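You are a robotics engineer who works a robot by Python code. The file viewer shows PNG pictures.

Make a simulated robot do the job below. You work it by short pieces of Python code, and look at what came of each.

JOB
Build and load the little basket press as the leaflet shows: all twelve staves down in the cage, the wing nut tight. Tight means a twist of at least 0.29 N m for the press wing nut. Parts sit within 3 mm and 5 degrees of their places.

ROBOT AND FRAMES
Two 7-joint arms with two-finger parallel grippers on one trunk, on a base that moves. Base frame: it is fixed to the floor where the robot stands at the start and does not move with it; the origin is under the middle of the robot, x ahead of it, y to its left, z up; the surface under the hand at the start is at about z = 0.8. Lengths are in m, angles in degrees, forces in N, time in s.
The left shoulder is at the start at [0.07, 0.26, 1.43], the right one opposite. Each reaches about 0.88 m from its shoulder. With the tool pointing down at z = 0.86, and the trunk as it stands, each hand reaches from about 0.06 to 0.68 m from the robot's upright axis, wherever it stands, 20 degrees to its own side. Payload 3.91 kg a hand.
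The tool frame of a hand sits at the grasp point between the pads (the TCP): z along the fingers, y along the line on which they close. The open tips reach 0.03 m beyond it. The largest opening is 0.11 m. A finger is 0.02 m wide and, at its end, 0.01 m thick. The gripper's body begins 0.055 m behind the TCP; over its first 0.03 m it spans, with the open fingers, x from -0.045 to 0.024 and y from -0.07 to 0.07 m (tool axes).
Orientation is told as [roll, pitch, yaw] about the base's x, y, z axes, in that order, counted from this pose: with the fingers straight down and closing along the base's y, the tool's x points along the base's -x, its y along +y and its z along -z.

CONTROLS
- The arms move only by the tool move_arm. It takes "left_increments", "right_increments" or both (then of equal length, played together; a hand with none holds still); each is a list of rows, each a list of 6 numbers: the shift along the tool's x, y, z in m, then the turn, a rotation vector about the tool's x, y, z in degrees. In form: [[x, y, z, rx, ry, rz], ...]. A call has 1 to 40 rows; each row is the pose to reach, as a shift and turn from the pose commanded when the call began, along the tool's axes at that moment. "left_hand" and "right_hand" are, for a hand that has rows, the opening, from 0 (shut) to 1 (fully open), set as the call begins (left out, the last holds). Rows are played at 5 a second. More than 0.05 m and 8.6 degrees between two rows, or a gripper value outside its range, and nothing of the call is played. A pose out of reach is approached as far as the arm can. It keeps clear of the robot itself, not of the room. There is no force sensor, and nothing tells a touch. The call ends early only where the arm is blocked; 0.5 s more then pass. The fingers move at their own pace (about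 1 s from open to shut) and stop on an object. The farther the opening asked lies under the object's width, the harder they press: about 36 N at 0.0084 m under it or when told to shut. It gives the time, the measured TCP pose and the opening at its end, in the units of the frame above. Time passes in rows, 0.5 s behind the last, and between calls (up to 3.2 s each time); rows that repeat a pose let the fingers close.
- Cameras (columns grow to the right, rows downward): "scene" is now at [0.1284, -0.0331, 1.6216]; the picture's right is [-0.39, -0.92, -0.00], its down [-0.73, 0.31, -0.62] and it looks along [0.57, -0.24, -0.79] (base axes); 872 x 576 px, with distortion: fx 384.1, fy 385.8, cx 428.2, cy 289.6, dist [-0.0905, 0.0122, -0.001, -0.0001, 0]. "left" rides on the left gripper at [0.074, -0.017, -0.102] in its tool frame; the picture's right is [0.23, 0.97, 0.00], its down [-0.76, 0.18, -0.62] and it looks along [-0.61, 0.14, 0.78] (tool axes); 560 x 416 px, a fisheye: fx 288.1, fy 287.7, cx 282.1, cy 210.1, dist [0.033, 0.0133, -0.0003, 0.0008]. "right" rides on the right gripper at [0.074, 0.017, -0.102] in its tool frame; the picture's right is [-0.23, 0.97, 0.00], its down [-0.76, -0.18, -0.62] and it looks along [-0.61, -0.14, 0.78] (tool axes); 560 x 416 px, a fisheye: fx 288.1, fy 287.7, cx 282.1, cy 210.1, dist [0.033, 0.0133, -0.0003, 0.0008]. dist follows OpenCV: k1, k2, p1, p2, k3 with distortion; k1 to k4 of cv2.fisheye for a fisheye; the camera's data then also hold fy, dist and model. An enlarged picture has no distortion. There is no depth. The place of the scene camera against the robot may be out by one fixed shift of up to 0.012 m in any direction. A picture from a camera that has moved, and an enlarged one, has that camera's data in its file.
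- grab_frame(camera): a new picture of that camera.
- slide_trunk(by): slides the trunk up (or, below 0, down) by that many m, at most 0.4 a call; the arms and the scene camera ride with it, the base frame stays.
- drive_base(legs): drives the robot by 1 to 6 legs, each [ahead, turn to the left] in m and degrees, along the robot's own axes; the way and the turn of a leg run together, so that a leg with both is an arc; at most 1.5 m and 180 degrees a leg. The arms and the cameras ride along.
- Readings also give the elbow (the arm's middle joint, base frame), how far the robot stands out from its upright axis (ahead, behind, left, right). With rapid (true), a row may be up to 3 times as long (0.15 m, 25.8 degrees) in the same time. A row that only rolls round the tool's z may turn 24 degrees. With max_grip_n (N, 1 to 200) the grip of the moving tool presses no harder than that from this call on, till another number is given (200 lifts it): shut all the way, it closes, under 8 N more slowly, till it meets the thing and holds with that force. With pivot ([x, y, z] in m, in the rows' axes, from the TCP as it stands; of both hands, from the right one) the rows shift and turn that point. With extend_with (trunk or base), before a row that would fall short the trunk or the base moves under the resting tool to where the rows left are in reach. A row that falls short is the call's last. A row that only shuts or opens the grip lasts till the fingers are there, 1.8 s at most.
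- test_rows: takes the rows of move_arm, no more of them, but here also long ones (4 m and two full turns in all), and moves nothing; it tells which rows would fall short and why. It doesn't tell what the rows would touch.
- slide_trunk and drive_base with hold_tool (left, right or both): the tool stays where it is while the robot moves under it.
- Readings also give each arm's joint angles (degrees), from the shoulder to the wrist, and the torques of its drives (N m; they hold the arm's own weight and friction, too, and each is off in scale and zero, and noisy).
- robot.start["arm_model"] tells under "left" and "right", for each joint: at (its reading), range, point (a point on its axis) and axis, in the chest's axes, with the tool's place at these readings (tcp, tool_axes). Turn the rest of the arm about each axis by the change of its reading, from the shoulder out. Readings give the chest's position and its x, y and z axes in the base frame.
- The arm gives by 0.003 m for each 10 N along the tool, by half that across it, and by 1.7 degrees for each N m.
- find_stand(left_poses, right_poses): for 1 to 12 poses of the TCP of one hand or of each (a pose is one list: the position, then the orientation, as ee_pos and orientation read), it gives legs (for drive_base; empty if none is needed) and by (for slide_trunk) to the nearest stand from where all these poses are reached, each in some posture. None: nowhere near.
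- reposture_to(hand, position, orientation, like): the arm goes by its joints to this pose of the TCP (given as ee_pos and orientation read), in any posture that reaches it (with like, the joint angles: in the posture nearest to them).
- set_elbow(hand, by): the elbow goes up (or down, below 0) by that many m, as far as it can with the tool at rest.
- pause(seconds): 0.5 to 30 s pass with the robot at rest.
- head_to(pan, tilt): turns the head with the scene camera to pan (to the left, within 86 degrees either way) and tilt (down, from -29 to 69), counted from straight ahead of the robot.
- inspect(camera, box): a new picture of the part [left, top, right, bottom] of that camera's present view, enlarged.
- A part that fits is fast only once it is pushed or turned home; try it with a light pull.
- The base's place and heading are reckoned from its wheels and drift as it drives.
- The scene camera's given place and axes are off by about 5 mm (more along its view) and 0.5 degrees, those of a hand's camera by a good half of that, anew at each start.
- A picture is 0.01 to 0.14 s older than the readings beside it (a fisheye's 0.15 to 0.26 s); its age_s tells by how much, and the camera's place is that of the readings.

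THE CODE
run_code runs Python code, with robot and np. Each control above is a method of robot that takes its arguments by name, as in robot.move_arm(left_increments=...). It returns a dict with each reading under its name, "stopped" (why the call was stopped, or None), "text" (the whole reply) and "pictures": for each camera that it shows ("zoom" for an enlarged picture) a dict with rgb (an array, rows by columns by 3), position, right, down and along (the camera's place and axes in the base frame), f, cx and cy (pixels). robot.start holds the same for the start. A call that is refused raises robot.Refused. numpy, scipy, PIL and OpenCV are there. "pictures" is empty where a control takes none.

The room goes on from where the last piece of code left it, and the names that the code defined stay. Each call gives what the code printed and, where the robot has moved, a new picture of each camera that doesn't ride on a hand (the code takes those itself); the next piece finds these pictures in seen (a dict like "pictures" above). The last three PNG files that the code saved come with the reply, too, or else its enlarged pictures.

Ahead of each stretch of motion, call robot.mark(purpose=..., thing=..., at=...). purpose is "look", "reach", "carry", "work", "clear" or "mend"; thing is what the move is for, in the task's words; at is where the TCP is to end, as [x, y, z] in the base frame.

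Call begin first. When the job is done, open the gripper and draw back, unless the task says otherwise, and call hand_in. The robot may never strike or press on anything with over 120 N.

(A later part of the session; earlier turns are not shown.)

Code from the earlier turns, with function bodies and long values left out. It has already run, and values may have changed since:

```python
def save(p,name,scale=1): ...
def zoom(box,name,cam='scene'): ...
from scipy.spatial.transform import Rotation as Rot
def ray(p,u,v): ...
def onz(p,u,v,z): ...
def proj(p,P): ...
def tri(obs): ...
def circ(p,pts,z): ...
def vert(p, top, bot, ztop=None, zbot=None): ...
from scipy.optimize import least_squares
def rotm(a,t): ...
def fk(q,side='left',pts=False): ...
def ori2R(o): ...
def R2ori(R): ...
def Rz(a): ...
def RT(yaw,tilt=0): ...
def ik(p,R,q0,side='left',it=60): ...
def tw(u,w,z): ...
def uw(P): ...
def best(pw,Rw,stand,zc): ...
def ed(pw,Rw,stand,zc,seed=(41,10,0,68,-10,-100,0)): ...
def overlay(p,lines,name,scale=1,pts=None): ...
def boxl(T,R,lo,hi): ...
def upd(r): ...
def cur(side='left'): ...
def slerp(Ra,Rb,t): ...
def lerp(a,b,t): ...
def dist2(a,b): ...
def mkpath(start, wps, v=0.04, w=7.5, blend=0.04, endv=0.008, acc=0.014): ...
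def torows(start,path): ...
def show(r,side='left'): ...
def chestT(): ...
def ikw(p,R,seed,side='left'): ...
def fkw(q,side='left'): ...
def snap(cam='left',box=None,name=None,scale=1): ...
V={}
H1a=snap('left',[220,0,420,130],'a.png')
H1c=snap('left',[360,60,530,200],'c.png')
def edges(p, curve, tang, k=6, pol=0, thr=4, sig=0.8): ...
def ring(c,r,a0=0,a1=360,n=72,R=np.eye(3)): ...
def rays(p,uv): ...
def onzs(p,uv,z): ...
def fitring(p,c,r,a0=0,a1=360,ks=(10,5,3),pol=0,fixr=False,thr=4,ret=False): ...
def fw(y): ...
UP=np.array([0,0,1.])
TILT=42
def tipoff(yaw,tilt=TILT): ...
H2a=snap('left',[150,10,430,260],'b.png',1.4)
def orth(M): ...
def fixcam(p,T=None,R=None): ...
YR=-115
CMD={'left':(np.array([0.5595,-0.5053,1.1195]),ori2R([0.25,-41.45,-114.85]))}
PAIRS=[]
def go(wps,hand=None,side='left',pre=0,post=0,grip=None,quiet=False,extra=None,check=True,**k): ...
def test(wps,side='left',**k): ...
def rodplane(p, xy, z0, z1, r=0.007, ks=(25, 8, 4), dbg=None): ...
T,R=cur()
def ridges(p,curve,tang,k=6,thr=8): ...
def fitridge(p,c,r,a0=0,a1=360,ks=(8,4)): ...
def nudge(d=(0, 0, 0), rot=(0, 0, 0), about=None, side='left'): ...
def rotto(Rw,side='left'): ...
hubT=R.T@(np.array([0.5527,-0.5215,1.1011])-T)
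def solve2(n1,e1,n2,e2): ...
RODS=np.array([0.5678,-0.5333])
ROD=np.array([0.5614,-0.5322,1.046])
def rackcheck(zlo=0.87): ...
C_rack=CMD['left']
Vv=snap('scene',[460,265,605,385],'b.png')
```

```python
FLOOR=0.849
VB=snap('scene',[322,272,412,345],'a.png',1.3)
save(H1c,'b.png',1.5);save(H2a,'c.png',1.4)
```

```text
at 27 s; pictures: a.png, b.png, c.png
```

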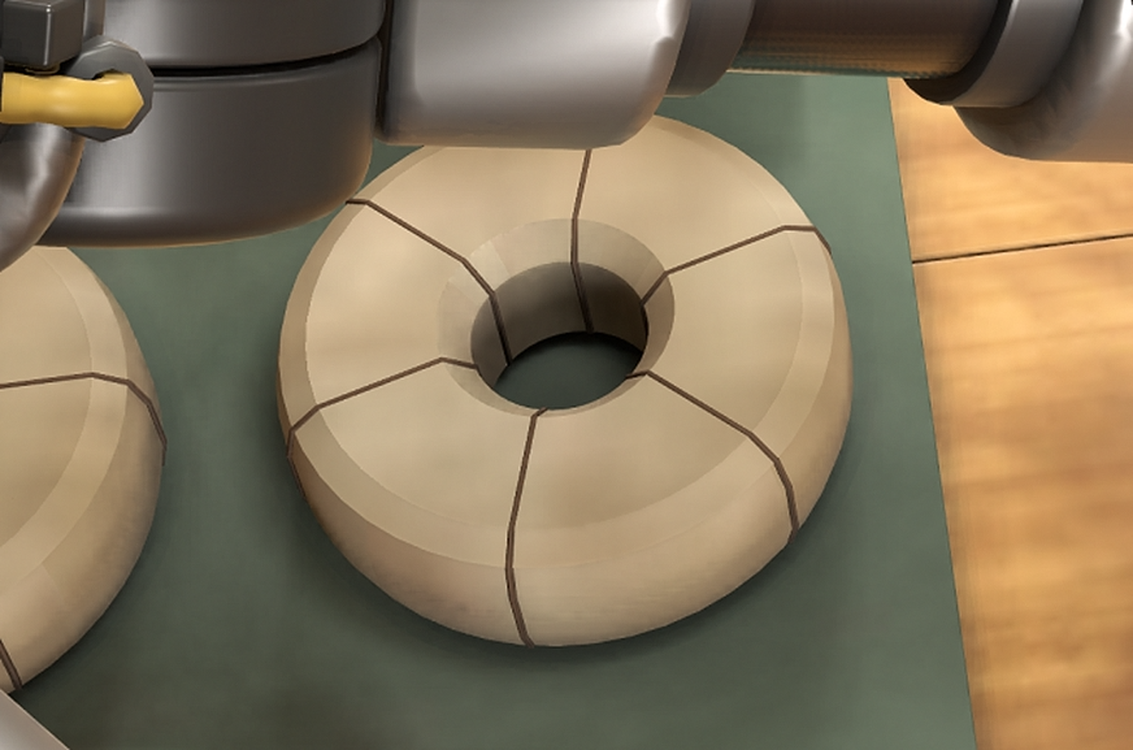

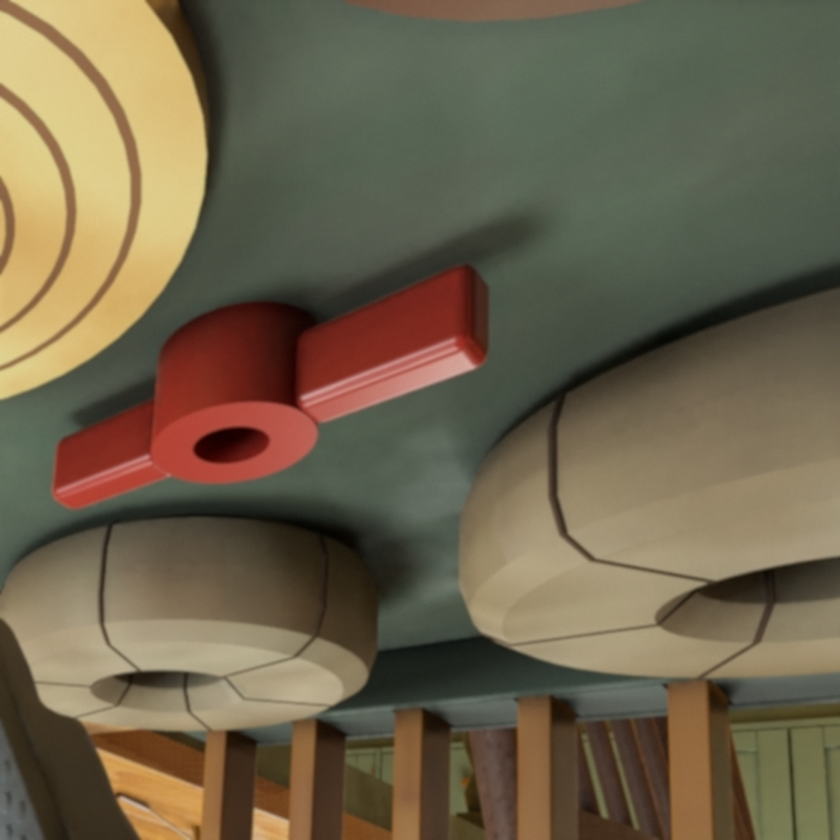

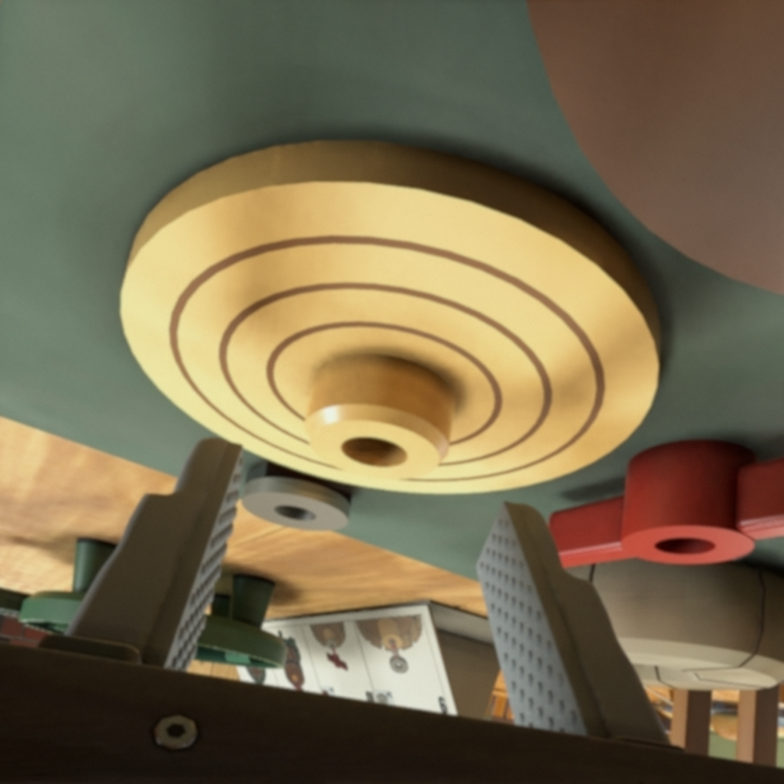

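```python
# washer and nut by the hand camera (two poses), rack plate rings in the head camera
h1,h2=fixcam(H1a),fixcam(H2a)
Xw,e=tri([(h1,147,449),(h2,297/1.4,513/1.4)]);print('washer hand',Xw,e)
Xn,e=tri([(h1,510,440),(h2,686/1.4,545/1.4)]);print('nut hand',Xn,e)
for z in (0.818,0.822): print('washer',z,fitring(h1,onz(h1,147,449,z),0.0088,ks=(6,3)),fitring(V['mat'],onz(V['mat'],662,467,z),0.0088,ks=(6,3)),fitring(V['mat'],onz(V['mat'],662,467,z),0.022,ks=(6,3)))
print('nut scene',onz(V['mat'],395,360,Xn[2]))
print('rack scene',fitring(V['mat'],[0.628,-0.104,0.816],0.066,a0=-125,a1=-20,fixr=True,ks=(14,6,3)))
k=1/1.3;zt=0.856
cin=circ(VB,[(u*k,v*k) for u,v in [(648,373),(442,360),(667,273),(465,260),(575,220),(536,414)]],zt);cout=circ(VB,[(u*k,v*k) for u,v in [(750,434),(317,407),(785,228),(362,202),(513,528)]],zt);print(cin,cout)
cb=cout[0]
def prof(p,c,ref,pts):
    d=onz(p,ref[0]*k,ref[1]*k,zt)[:2]-c;d/=np.linalg.norm(d);n=np.array([-d[1],d[0],0]);out=[]
    for u,v in pts:
        o,r_=ray(p,u*k,v*k);X=o+r_*((np.r_[c,0]-o)@n)/(r_@n);out.append((round((X[:2]-c)@d*1000,1),round((X[2]-zt)*1000,1)))
    return np.array(out).tolist()
print(prof(VB,cb,(750,434),[(628,377),(648,373),(750,434),(779,461),(795,525)]))
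print(prof(VB,cb,(317,407),[(474,366),(442,360),(317,407),(292,432),(289,452)]))
print(prof(VB,cb,(785,228),[(645,301),(667,273),(785,228),(812,229),(828,248)]))
print(prof(VB,cb,(362,202),[(509,361),(493,293),(465,260),(362,202)]))
```

```text
washer hand [ 0.6183 -0.2008  0.8193] [0.0006, 0.0006]
nut hand [ 0.7275 -0.105   0.8314] [0.0001, 0.0001]
washer 0.818 (array([ 0.6183, -0.2046,  0.818 ]), np.float64(0.00866), 'n=72/72 rms=0.06mm') (array([ 0.625, -0.202,  0.818]), np.float64(0.00879), 'n=72/72 rms=0.03mm') (array([ 0.625, -0.202,  0.818]), np.float64(0.02215), 'n=72/72 rms=0.04mm')
washer 0.822 (array([ 0.6172, -0.1974,  0.822 ]), np.float64(0.00842), 'n=72/72 rms=0.06mm') (array([ 0.6233, -0.2016,  0.822 ]), np.float64(0.00875), 'n=72/72 rms=0.03mm') (array([ 0.6233, -0.2016,  0.822 ]), np.float64(0.02204), 'n=72/72 rms=0.04mm')
nut scene [ 0.7319 -0.1052  0.8314]
rack scene (array([ 0.6294, -0.1027,  0.816 ]), 0.066, 'n=68/68 rms=0.08mm')
(array([ 0.811, -0.222]), np.float64(0.0556), array([ 0.0002,  0.0003,  0.0001,  0.0001, -0.0003, -0.0004])) (array([ 0.8116, -0.2218]), np.float64(0.1167), array([ 0.0002, -0.0003, -0.0002,  0.0002,  0.    ]))
[[21.2, -8.6], [28.4, -0.7], [58.6, 0.0], [66.5, -4.4], [68.4, -31.1]]
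[[21.0, -8.0], [27.8, -0.8], [58.1, 0.0], [65.2, -5.7], [67.4, -12.9]]
[[21.7, -8.2], [28.2, -0.5], [58.1, 0.0], [64.7, -4.3], [68.0, -14.2]]
[[20.2, -36.9], [19.6, -7.2], [26.6, 1.0], [58.6, -0.0]]
at 27 s; pictures: none, as the robot has not moved
```

```python
def lf(y): return fw(y+90)
def bundle_grasp(c,yaw,D=0.02): return np.array(c)+0.042*lf(yaw)-0.0013*fw(yaw)-UP*D-tipoff(yaw)
cB1=np.array([0.8075,-0.2213,0.853]);YB=-75
gb=bundle_grasp(cB1,YB);print(gb,uw(gb))
robot.mark(purpose='clear',thing='first rack plate',at=list(CMD['left'][0]-0.05*fw(YR)+0.05*UP))
go([nudge([0,0,0.005])],hand=0.62,post=1,quiet=True)
T,R=CMD['left']
robot.mark(purpose='reach',thing='first cloth bundle',at=list(gb))
go([(T-0.06*fw(YR)+0.055*UP,R,0.03),(tw(0.74,-0.05,0.96),RT(-90,TILT)),(gb+UP*0.04-0.02*fw(YB),RT(YB,TILT))],blend=0.05)
HB=snap('left',name='a.png',scale=1.5);HBa=snap('left',[60,20,400,270],'b.png',1.4);VB2=snap('scene',[300,245,445,355],'c.png')
```

```text
[ 0.8445 -0.197   0.862 ] [0.8618 0.0962 0.862 ]
t 30.5 stopped None pos [0.8404, -0.1767, 0.9066] ori [-0.5, -42.0, -74.8] w 0.0686 q [1.5, 74.8, -61.7, 93.2, 12.1, -9.2, 73.8] tq [4.0, 20.7, 4.29, 0.69, 1.33, -0.2, 0.27] elb [0.7964, 0.1205, 1.3017] chest z 1.4289
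   meas-cmd mm [1.1 0.9 4.6] deg [-0.1   0.36 -0.13]
at 31 s; pictures: scene, a.png, b.png, c.png
```

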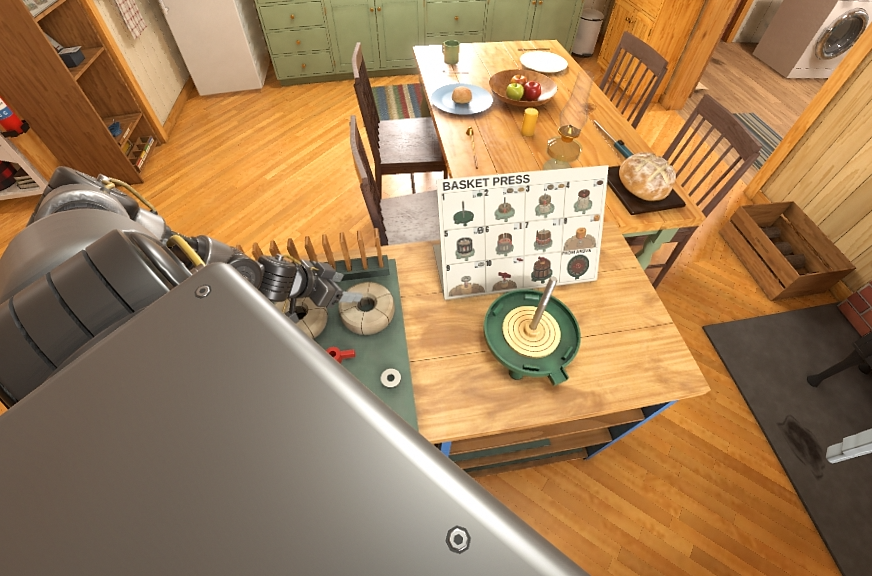

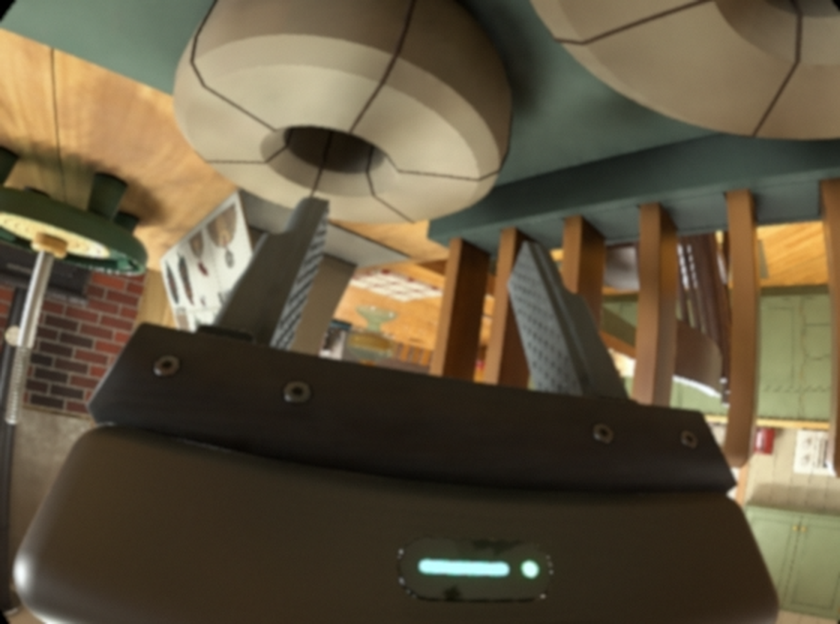

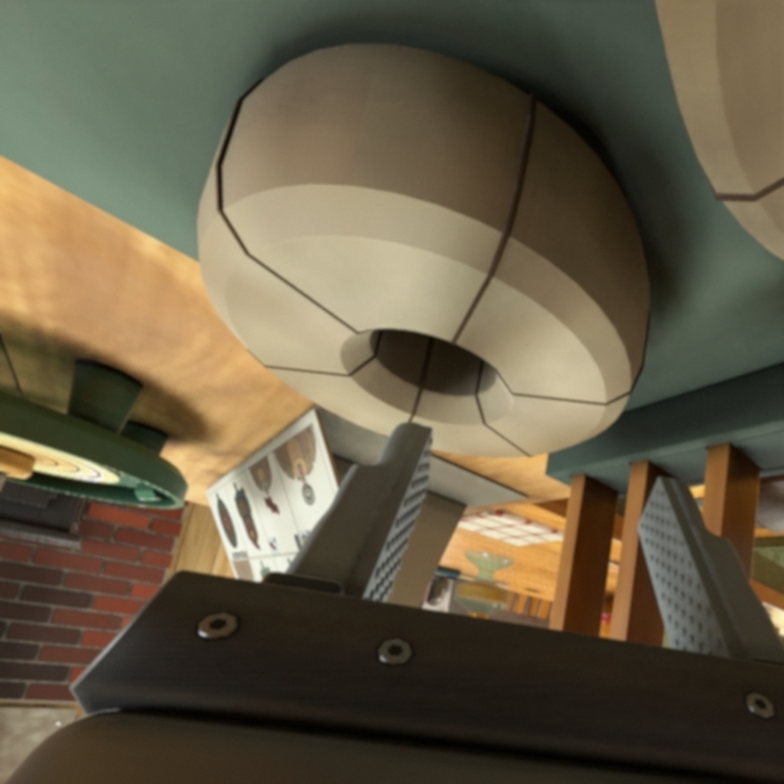

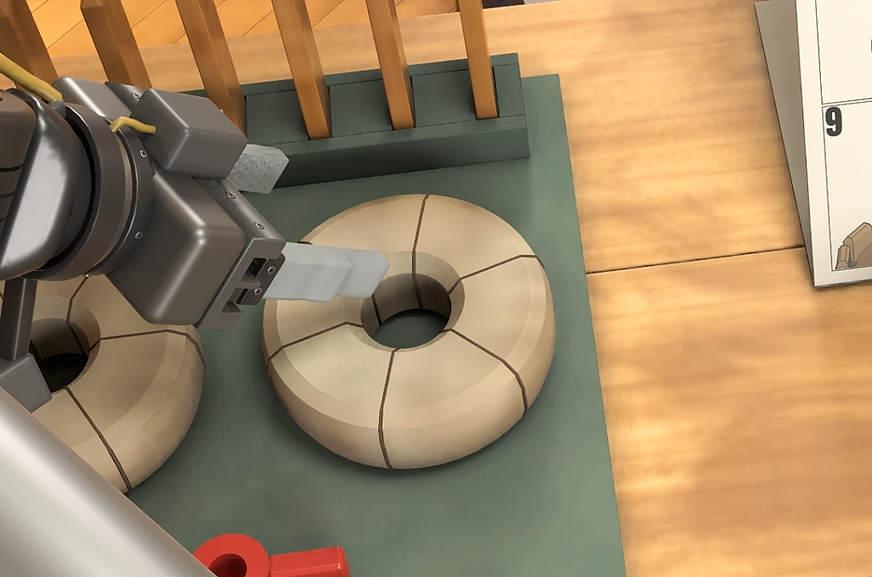

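```python
h=fixcam(HBa);k=1/1.4
for z in (0.850,0.853,0.856):
    print(z,circ(h,[(u*k,v*k) for u,v in [(247,253),(492,273),(607,404),(262,366)]],z),circ(h,[(u*k,v*k) for u,v in [(358,332),(456,342),(514,394),(350,374),(483,422)]],z))
print(fitring(h,[0.8075,-0.2213,0.853],0.058,a0=30,a1=180,ks=(6,3),thr=1.5))
for c,m,zc in PAIRS: print(c[0],np.round((m[0]-c[0])*1000,1),np.round(np.degrees(Rot.from_matrix(m[1]@c[1].T).as_rotvec()),2),zc)
```

```text
0.85 (array([ 0.8099, -0.226 ]), np.float64(0.1248), array([-0.0006,  0.0006, -0.0003,  0.0003])) (array([ 0.8099, -0.2242]), np.float64(0.0584), array([-0.0002,  0.    ,  0.0002,  0.0002, -0.0002]))
0.853 (array([ 0.8092, -0.2201]), np.float64(0.1204), array([-0.0006,  0.0006, -0.0003,  0.0003])) (array([ 0.8093, -0.2184]), np.float64(0.0563), array([-0.0002,  0.    ,  0.0002,  0.0002, -0.0002]))
0.856 (array([ 0.8086, -0.2142]), np.float64(0.1159), array([-0.0006,  0.0006, -0.0003,  0.0003])) (array([ 0.8086, -0.2125]), np.float64(0.0542), array([-0.0002,  0.    ,  0.0002,  0.0002, -0.0002]))
(array([ 0.8093, -0.2195,  0.853 ]), np.float64(0.05925), 'n=53/54 rms=0.09mm')
[ 0.5684 -0.5145  1.0932] [-2.2 -0.2  1.8] [ 0.03  0.19 -0.32] 1.4304
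[ 0.5685 -0.5145  1.0532] [ 0.4 -0.3  1.5] [ 0.03  0.19 -0.42] 1.4304
[ 0.5685 -0.5145  0.8852] [-0.9 -1.5  5.1] [ 0.03  0.19 -0.32] 1.4297
[ 0.5685 -0.5145  0.8902] [-0.9  0.1  3.6] [ 0.03  0.19 -0.42] 1.4297
[ 0.8393 -0.1776  0.902 ] [1.1 0.9 4.6] [-0.1   0.36 -0.13] 1.4289
at 31 s; pictures: none, as the robot has not moved
```

```python
def tomeas(p,R=None,about=None):
    # commanded pose that should make the measured pose equal (p,R)
    T,Rm=cur();Tc,Rc=CMD['left']
    return (Tc+(np.array(p)-T),Rc if R is None else R@Rm.T@Rc)
cB1=np.array([0.8091,-0.2203,0.853]);gb=bundle_grasp(cB1,YB)
go([tomeas(gb,RT(YB,TILT))],v=0.018)
HB2=snap('left',[60,20,400,270],'a.png',1.3)
go([],hand=0,post=1)
HB3=snap('left',[60,20,400,270],'b.png',1.3);VB3=snap('scene',[300,255,445,355],'c.png')
```

```text
t 31.8 stopped None pos [0.8456, -0.1982, 0.8612] ori [-0.2, -41.7, -75.2] w 0.0687 q [5.1, 66.5, -61.3, 82.5, 8.4, -6.1, 71.1] tq [5.97, 19.2, 4.79, 0.62, 1.33, -0.17, 0.29] elb [0.7776, 0.1027, 1.2541] chest z 1.4288
   meas-cmd mm [ 0.7 -1.3  3.8] deg [ 0.16  0.58 -0.47]
t 32.9 stopped None pos [0.846, -0.1985, 0.8608] ori [0.1, -41.6, -75.4] w 0.0501 q [5.1, 66.4, -61.3, 82.4, 8.3, -6.2, 71.0] tq [6.41, 19.48, 5.4, 0.51, 1.76, -0.26, 0.37] elb [0.7782, 0.1028, 1.2534] chest z 1.4288
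   meas-cmd mm [ 1.1 -1.6  3.4] deg [ 0.31  0.39 -0.47]
at 33 s; pictures: scene, a.png, b.png, c.png
```

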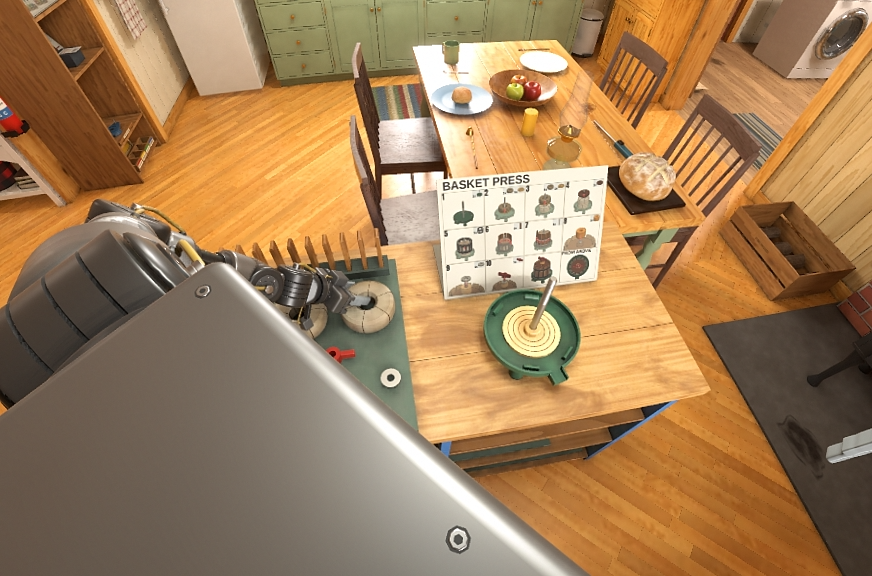

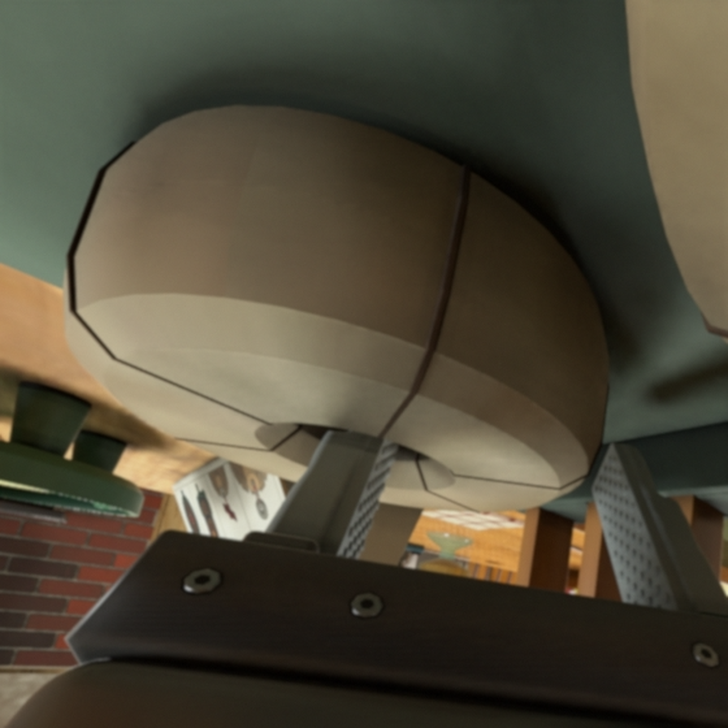

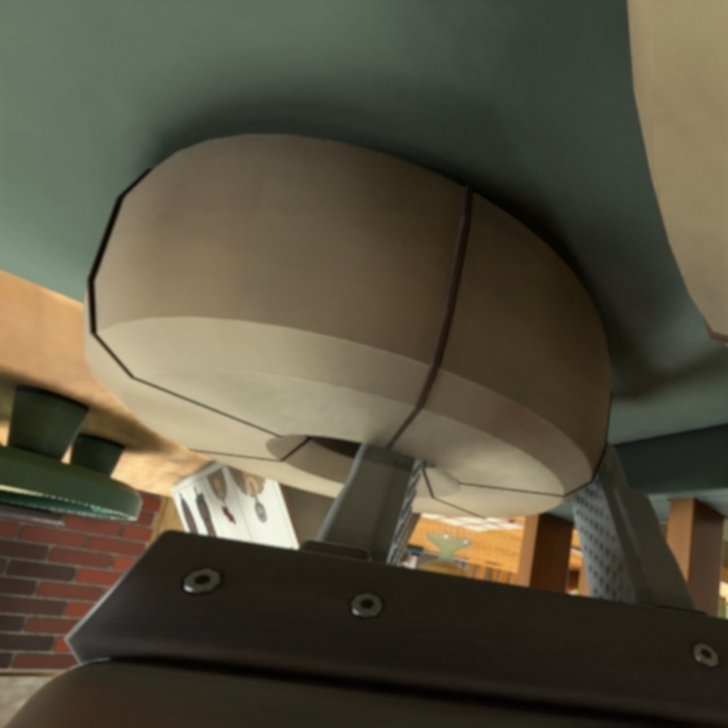

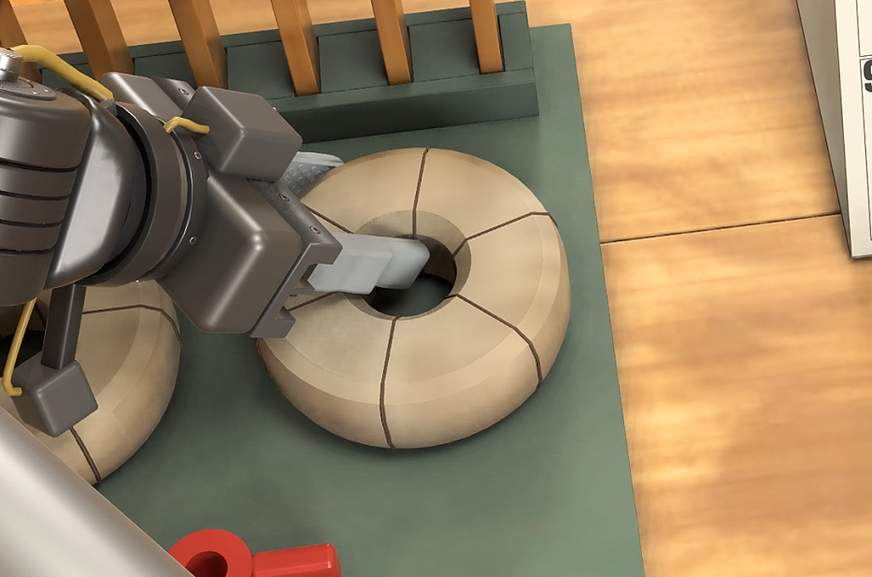

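```python
robot.mark(purpose='carry',thing='first cloth bundle',at=[0.605,-0.535,0.912])
go([nudge([-0.008,0,0.05])],v=0.02)
HB4=snap('left',[60,20,400,270],'a.png',1.4);VB4=snap('scene',[310,250,425,335],'b.png',1.3)
```

```text
t 34.6 stopped None pos [0.8382, -0.196, 0.9092] ori [0.5, -41.5, -75.4] w 0.0495 q [3.2, 73.7, -59.8, 94.2, 8.3, -12.1, 73.1] tq [6.54, 20.67, 6.15, 2.23, 2.09, 0.07, 0.45] elb [0.7967, 0.1179, 1.2978] chest z 1.4281
   meas-cmd mm [1.3 0.9 1.8] deg [ 0.48  0.13 -0.2 ]
at 35 s; pictures: scene, a.png, b.png
```

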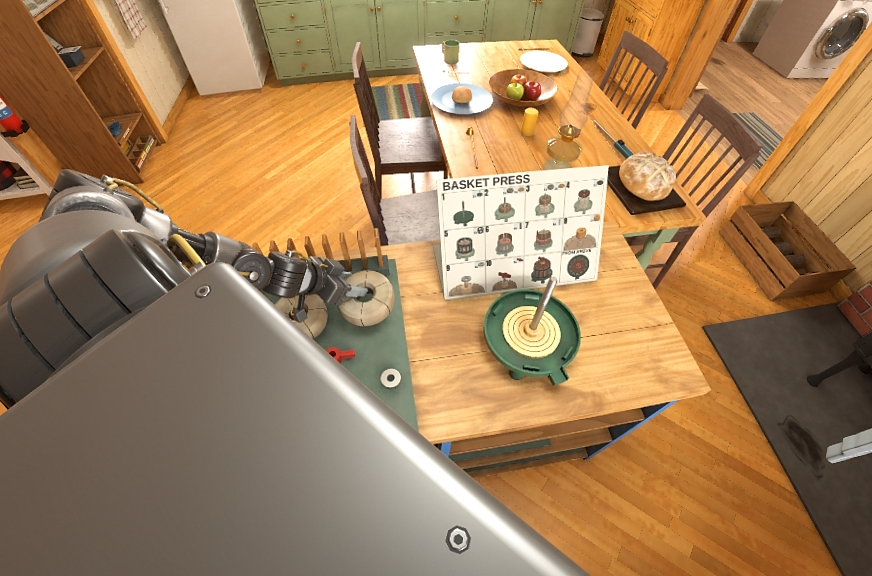

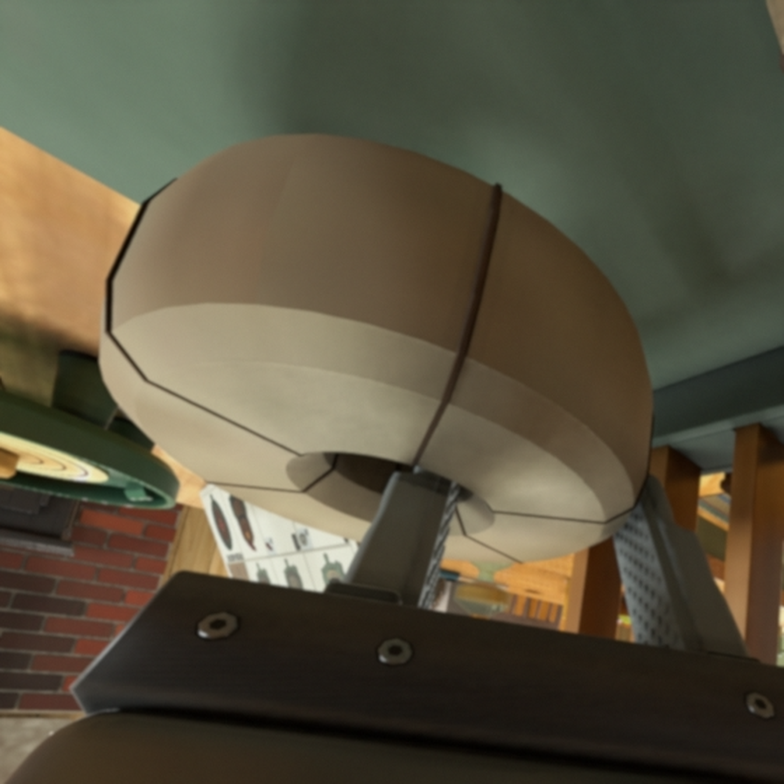

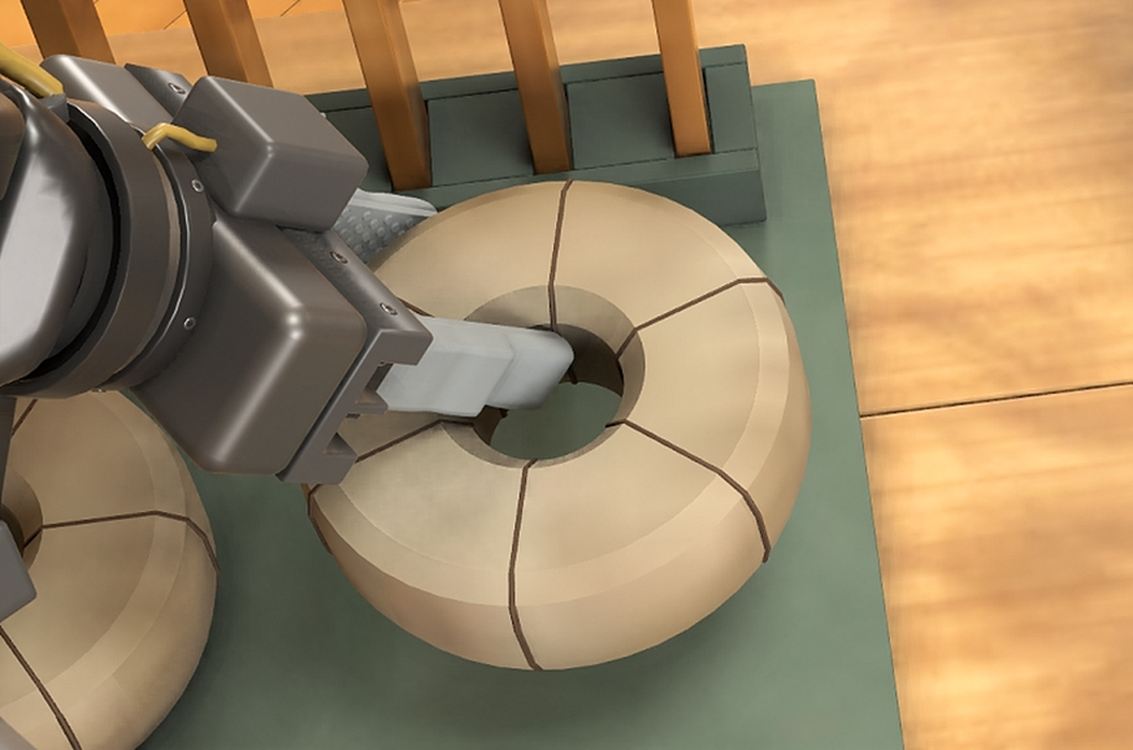

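```python
def shifted(p,d): q=dict(p);q['position']=np.array(p['position'])-np.array(d);return q
def fitpose(obs,c0,R0,fs=2):
    def res(x):
        Rr=Rot.from_rotvec(x[3:]).as_matrix()@R0;return np.concatenate([(proj(p,np.array(M)@Rr.T+x[:3])-np.array(uv)).ravel() for p,M,uv in obs])
    s=least_squares(res,np.r_[c0,0,0,0],loss='soft_l1',f_scale=fs);return s.x[:3],Rot.from_rotvec(s.x[3:]).as_matrix()@R0,np.round(np.sqrt(np.mean(s.fun**2)),2)
def bp(i,kind): r_,z_={'i':(0.0278,0),'o':(0.0587,0),'c':(0.0655,-0.005)}[kind];a=np.radians(60*i);return [r_*np.cos(a),r_*np.sin(a),z_]
def bobs(p,sc,d): return (p,[bp(int(k[0]),k[1]) for k in d],np.array(list(d.values()))/sc)
oh=bobs(fixcam(HB4),1.4,{'0o':(447,402),'0i':(416,466),'0c':(464,355),'1o':(147,380),'1i':(303,455),'1c':(110,330),'2o':(206,485),'2i':(305,491),'5o':(607,522),'5i':(492,513),'4i':(466,536)})
os_=bobs(shifted(VB4,[0.0045,-0.002,0]),1.3,{'2i':(623,421),'2o':(722,472),'2c':(748,497),'1i':(527,466),'1o':(512,572),'1c':(511,606),'0i':(442,422),'3i':(636,330),'3o':(742,281),'4i':(552,286)})
T,R=cur()
for o in ([oh],[os_],[oh,os_]):
    c,Rb,e=fitpose(o,[0.80,-0.22,0.90],Rz(100));print(c,Rb[:,2],e,'fwd,left,up',(c-T)@fw(YB),(c-T)@lf(YB),(c-T)[2])
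bT=R.T@(c-T);bN=R.T@Rb[:,2]
```

```text
[ 0.8031 -0.2195  0.9018] [-0.0345  0.0791  0.9963] 0.85 fwd,left,up 0.013634263152954986 -0.03998145059923014 -0.007439473785154638
[ 0.8035 -0.2209  0.9001] [-0.0354  0.0698  0.9969] 0.8 fwd,left,up 0.015069439872565678 -0.039996204783597764 -0.00907728750634329
[ 0.8029 -0.2208  0.9012] [-0.0342  0.0795  0.9962] 1.18 fwd,left,up 0.01480388972944523 -0.040496824129290836 -0.007969956044314608
at 35 s; pictures: none, as the robot has not moved
```

```python
ROD=np.array([0.5605,-0.5325,1.047])
def level(R,nT):
    n=R@nT;ax=np.cross(n,UP);return rotm(ax,np.arcsin(np.linalg.norm(ax)))@R if np.linalg.norm(ax)>1e-9 else R
BIAS_P=np.array([-0.0008,-0.0003,0.0015]);BIAS_R=Rot.from_rotvec(np.radians([0.1,0.2,-0.35])).as_matrix()   # measured minus commanded, near the rod top
def cmdof(p,R,bp_=None): return (np.array(p)-(BIAS_P if bp_ is None else bp_),BIAS_R.T@R)
Rb_=level(RT(YR,TILT),bN);print(R2ori(Rb_))
hov=ROD+0.0075*lf(YR)+UP*(0.045+0.014)-Rb_@bT;print(hov)
go([(tw(0.785,-0.09,hov[2]+0.004),slerp(CMD['left'][1],Rb_,0.7)),cmdof(hov,Rb_)],blend=0.06,v=0.032)
HB5=snap('left',[60,0,400,270],'a.png',1.4);VB5=snap('scene',[490,215,630,345],'b.png',1.3)
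```

```text
[  -0.4332  -36.5861 -114.7253]
[ 0.6101 -0.54    1.1147]
t 38.5 stopped None pos [0.6103, -0.5394, 1.1159] ori [-0.6, -36.8, -114.4] w 0.0472 q [60.0, 37.2, -57.2, 91.2, -64.6, -19.4, 77.7] tq [20.84, 4.19, 9.54, 3.26, 1.93, 0.19, 0.38] elb [0.7601, -0.1794, 1.2857] chest z 1.4277
   meas-cmd mm [-0.6  0.3  2.7] deg [-0.04  0.41 -0.12]
at 39 s; pictures: scene, a.png, b.png
```

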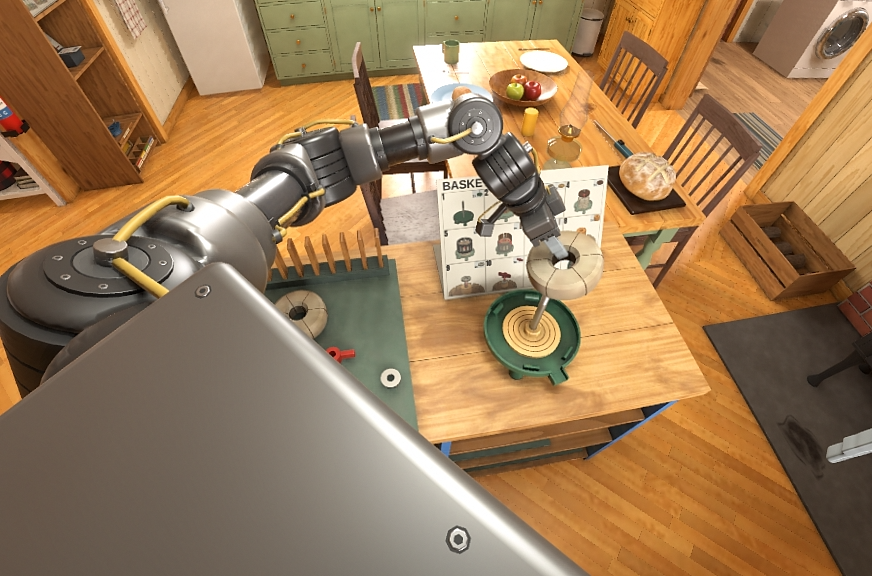

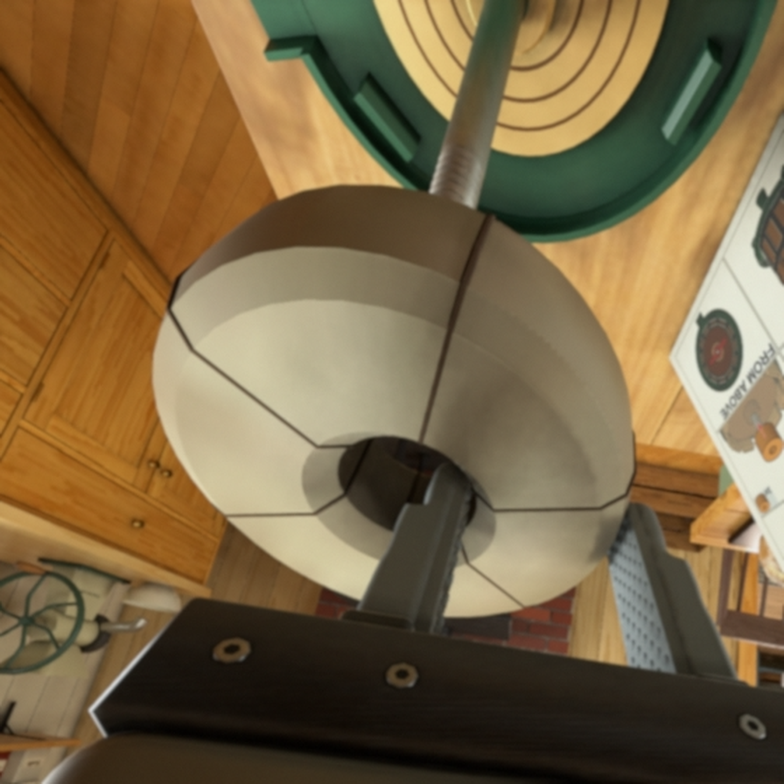

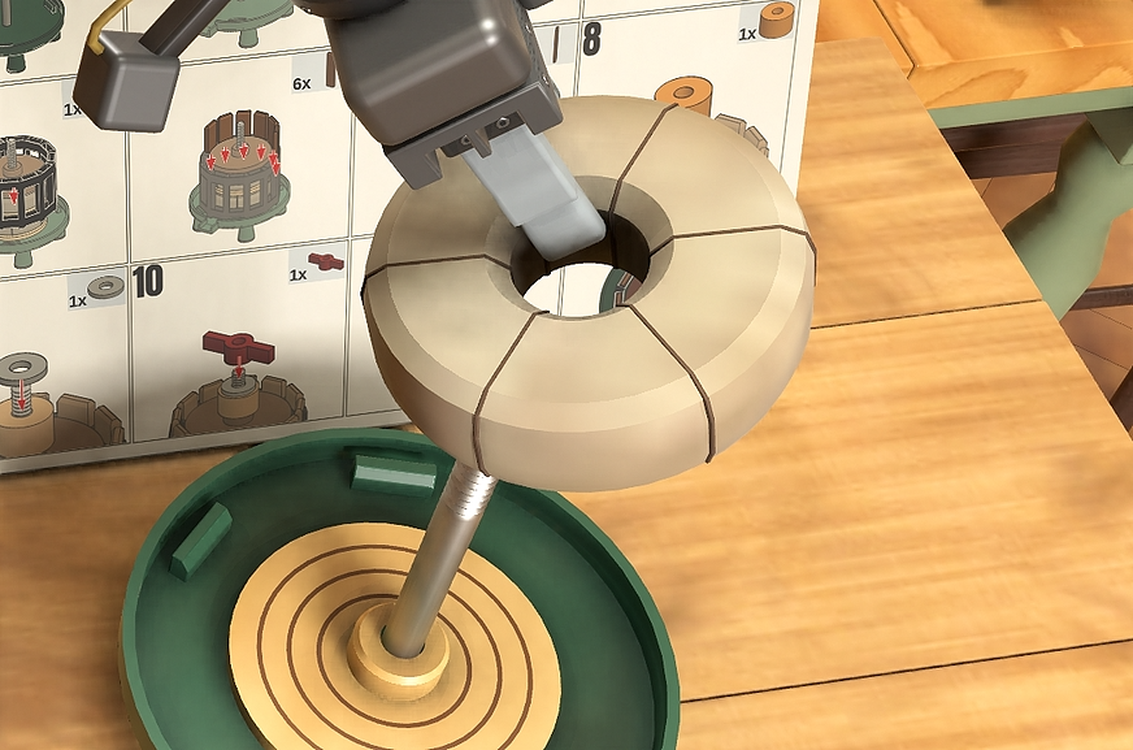

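```python
SOFF=np.array([0.0073,-0.001,0.0])
oh=bobs(fixcam(HB5),1.4,{'0o':(450,328),'0i':(423,442),'0c':(461,285),'1o':(194,350),'1i':(318,446),'1c':(170,308),'2o':(228,516),'2i':(316,513),'5o':(603,508),'5i':(492,510),'4i':(467,560),'4o':(526,607)})
os_=bobs(shifted(VB5,SOFF),1.3,{'0i':(487,257),'0o':(386,265),'1i':(536,313),'1o':(487,390),'1c':(475,421),'2i':(630,306),'2o':(690,372),'2c':(707,402),'3i':(674,238),'3o':(782,227),'4i':(622,182),'4o':(668,108)})
T,R=cur()
for o in ([oh],[os_],[oh,os_]):
    c,Rb,e=fitpose(o,[0.567,-0.535,1.10],Rz(60));n=Rb[:,2];print(c,n,e,'fwd,left,up',(c-T)@fw(YR),(c-T)@lf(YR),(c-T)[2],'n',n@fw(YR),n@lf(YR))
for s in (1,-1):
    for x in (0.01,-0.01): X=T+R@np.array([x,s*0.0236,0.03]);print(s,x,Rb.T@(X-c))
HB6=snap('left',[60,0,400,270],'a.png',1.4)
```

```text
[ 0.5662 -0.5351  1.1013] [0.1227 0.311  0.9424] 0.95 fwd,left,up 0.014735876710829645 -0.04181361110369297 -0.014602060788392768 n -0.33375301292511894 -0.020225027443113025
[ 0.5636 -0.5391  1.1004] [0.1209 0.3303 0.9361] 1.13 fwd,left,up 0.019468998612235347 -0.042418854254737556 -0.015502465205336824 n -0.3503969897584625 -0.030010099922624357
[ 0.5634 -0.5382  1.1   ] [0.1449 0.3354 0.9308] 2.61 fwd,left,up 0.018733444044097894 -0.04299020732080156 -0.015902025680880172 n -0.3652615431225998 -0.010405351826395532
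1 0.01 [ 0.0254 -0.0627 -0.0108]
1 -0.01 [ 0.0065 -0.0664 -0.0055]
-1 0.01 [ 0.0164 -0.0163 -0.01  ]
-1 -0.01 [-0.0025 -0.0201 -0.0047]
at 39 s; pictures: a.png
```

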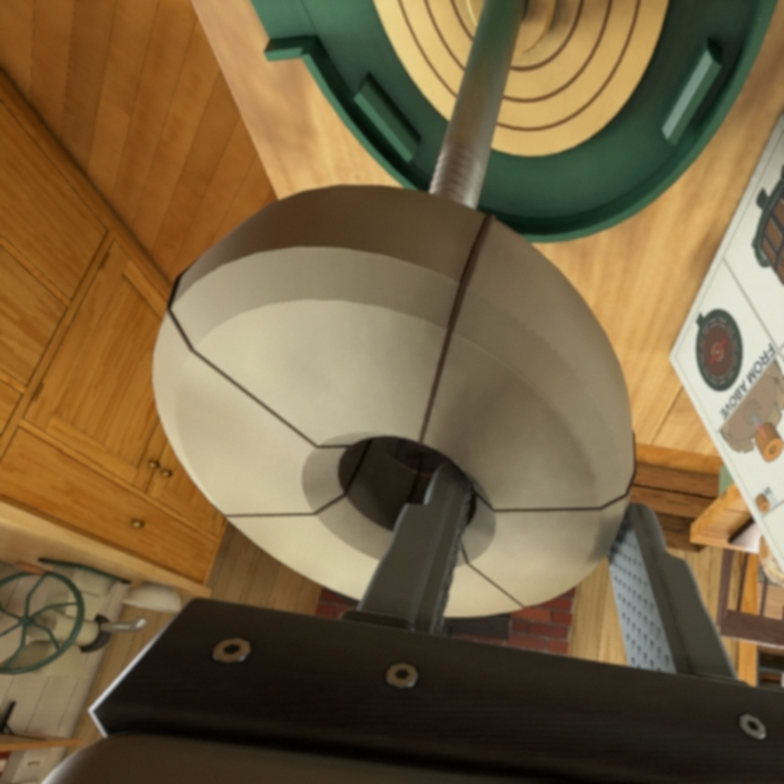

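```python
T,R=cur();c=np.array([0.5648,-0.5368,1.101]);n=np.array([0.122,0.322,0.939]);mid=c-0.0225*n;midT=R.T@(mid-T)
tgt=ROD+0.0058*lf(YR);dxy=np.r_[(tgt-mid)[:2],0];print(dxy)
rot=lf(YR)*7.5
w1=nudge(dxy+UP*-0.004);w2=nudge(dxy+UP*-0.05,rot*0.3,midT);w3=nudge(dxy+UP*(0.899-mid[2]-0.002),rot,midT);print(R2ori(w3[1]))
go([(w1[0],w1[1],0.012,0.004),(w2[0],w2[1],0.018,0.02),(w3[0],w3[1],0.026)],endv=0.005)
HB7=snap('left',[60,0,400,270],'a.png',1.4);VB7=snap('scene',[470,265,600,385],'b.png',1.3)
```

```text
[0.0037 0.0091 0.    ]
[  -0.0864  -29.0939 -114.5785]
t 40.8 stopped None pos [0.6112, -0.5333, 0.9363] ori [-0.2, -29.2, -114.7] w 0.0472 q [49.8, 29.2, -65.5, 68.3, -48.7, -19.0, 57.4] tq [22.23, 2.62, 7.24, 4.11, 1.29, 0.47, 0.47] elb [0.7117, -0.1884, 1.2179] chest z 1.4302
   meas-cmd mm [-1.3  1.8  3.1] deg [-0.06  0.13 -0.18]
at 41 s; pictures: scene, a.png, b.png
```

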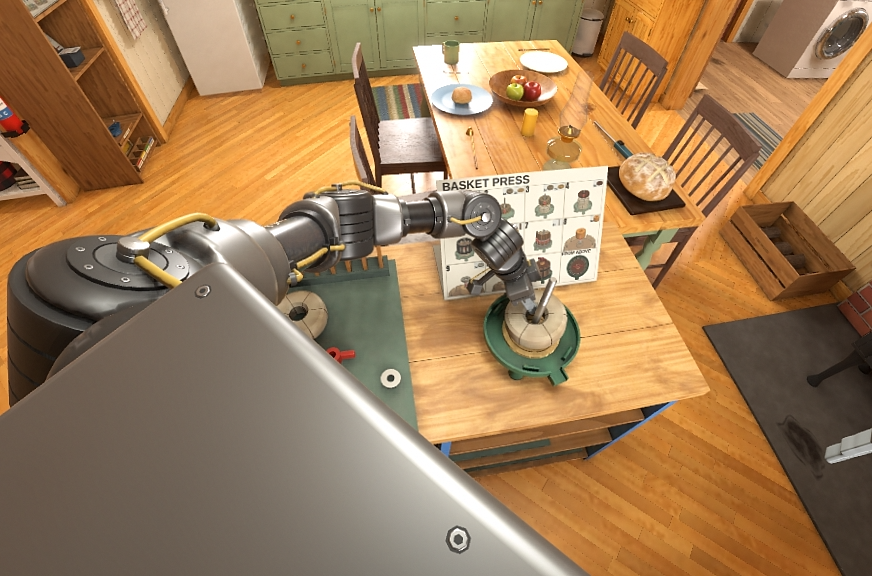

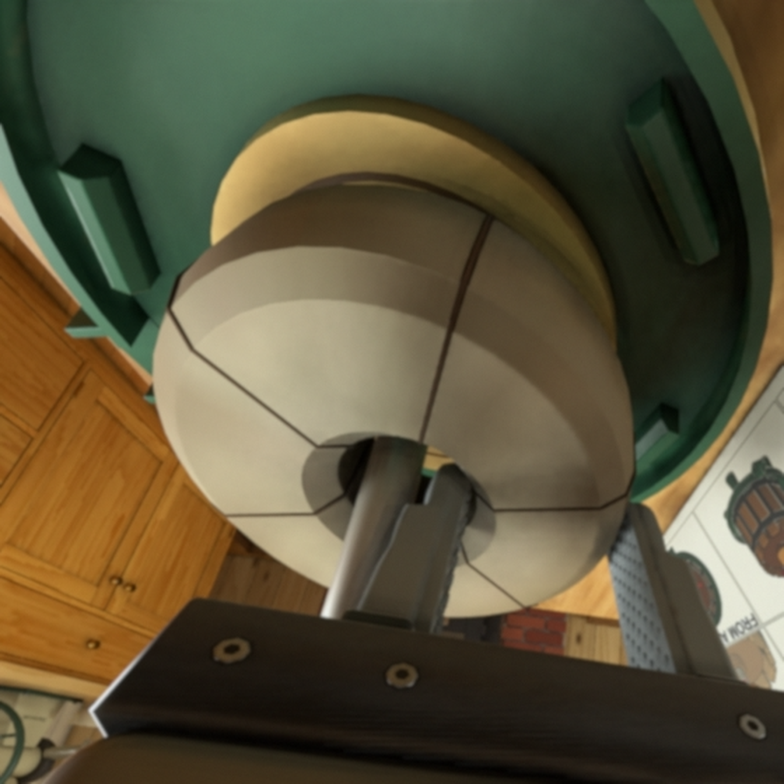

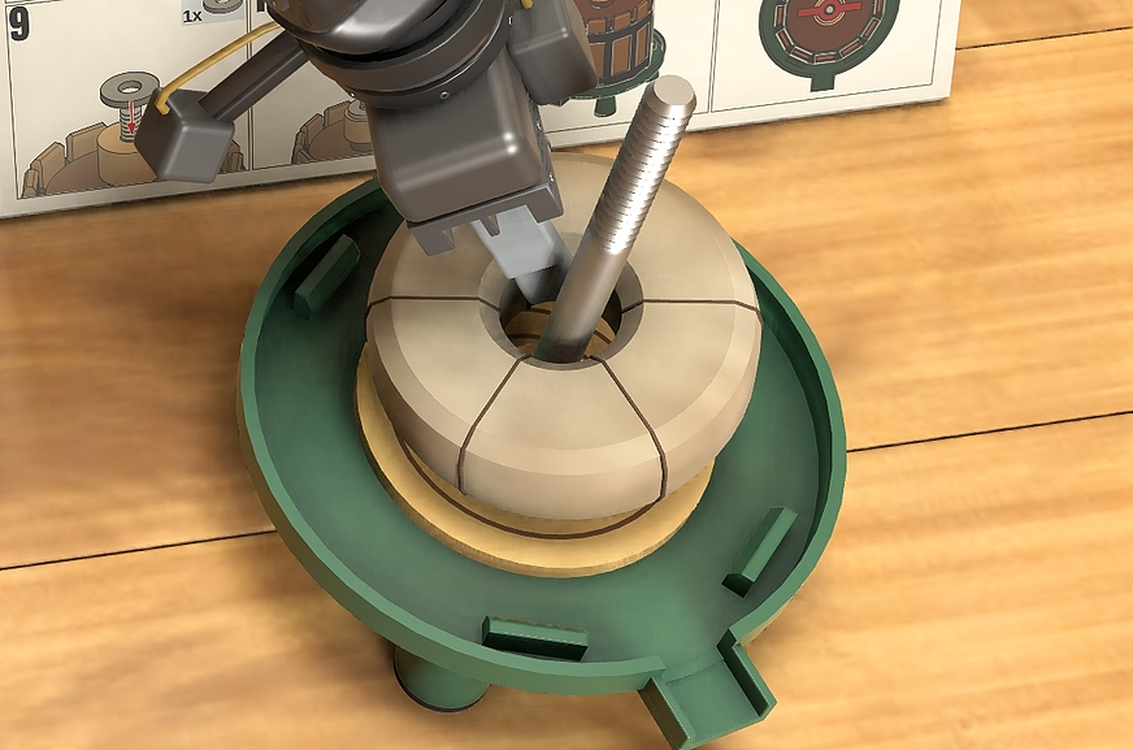

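```python
go([nudge(-0.0018*lf(YR)-0.006*UP)],v=0.006,quiet=True)
T,R=CMD['left']
robot.mark(purpose='clear',thing='first cloth bundle',at=list(T-0.06*R[:,2]))
go([],hand=0.054/0.11,post=1)
go([(T-0.055*R[:,2]-0.012*fw(YR)+0.003*lf(YR),R)],v=0.02)
HB8=snap('left',[60,0,400,270],'a.png',1.4);VB8=snap('scene',[470,265,600,385],'b.png',1.3)
```

```text
t 42.5 stopped None pos [0.6109, -0.5325, 0.9312] ori [-0.2, -28.8, -114.7] w 0.0538 q [49.7, 28.7, -65.7, 67.1, -48.3, -18.8, 56.8] tq [18.68, 1.3, 5.75, 4.68, 0.7, 0.78, 0.34] elb [0.7088, -0.1891, 1.2151] chest z 1.4302
   meas-cmd mm [0.1 1.8 4. ] deg [ 0.31 -0.03 -0.18]
t 43.8 stopped None pos [0.6283, -0.5006, 0.9786] ori [-0.5, -29.0, -114.8] w 0.0543 q [49.7, 36.4, -62.3, 80.9, -55.1, -21.0, 64.1] tq [18.12, 4.9, 6.24, 2.95, 0.78, -0.05, 0.28] elb [0.7428, -0.1566, 1.2345] chest z 1.4304
   meas-cmd mm [-1.5 -0.2  3.3] deg [ 0.24  0.29 -0.42]
at 44 s; pictures: scene, a.png, b.png
```

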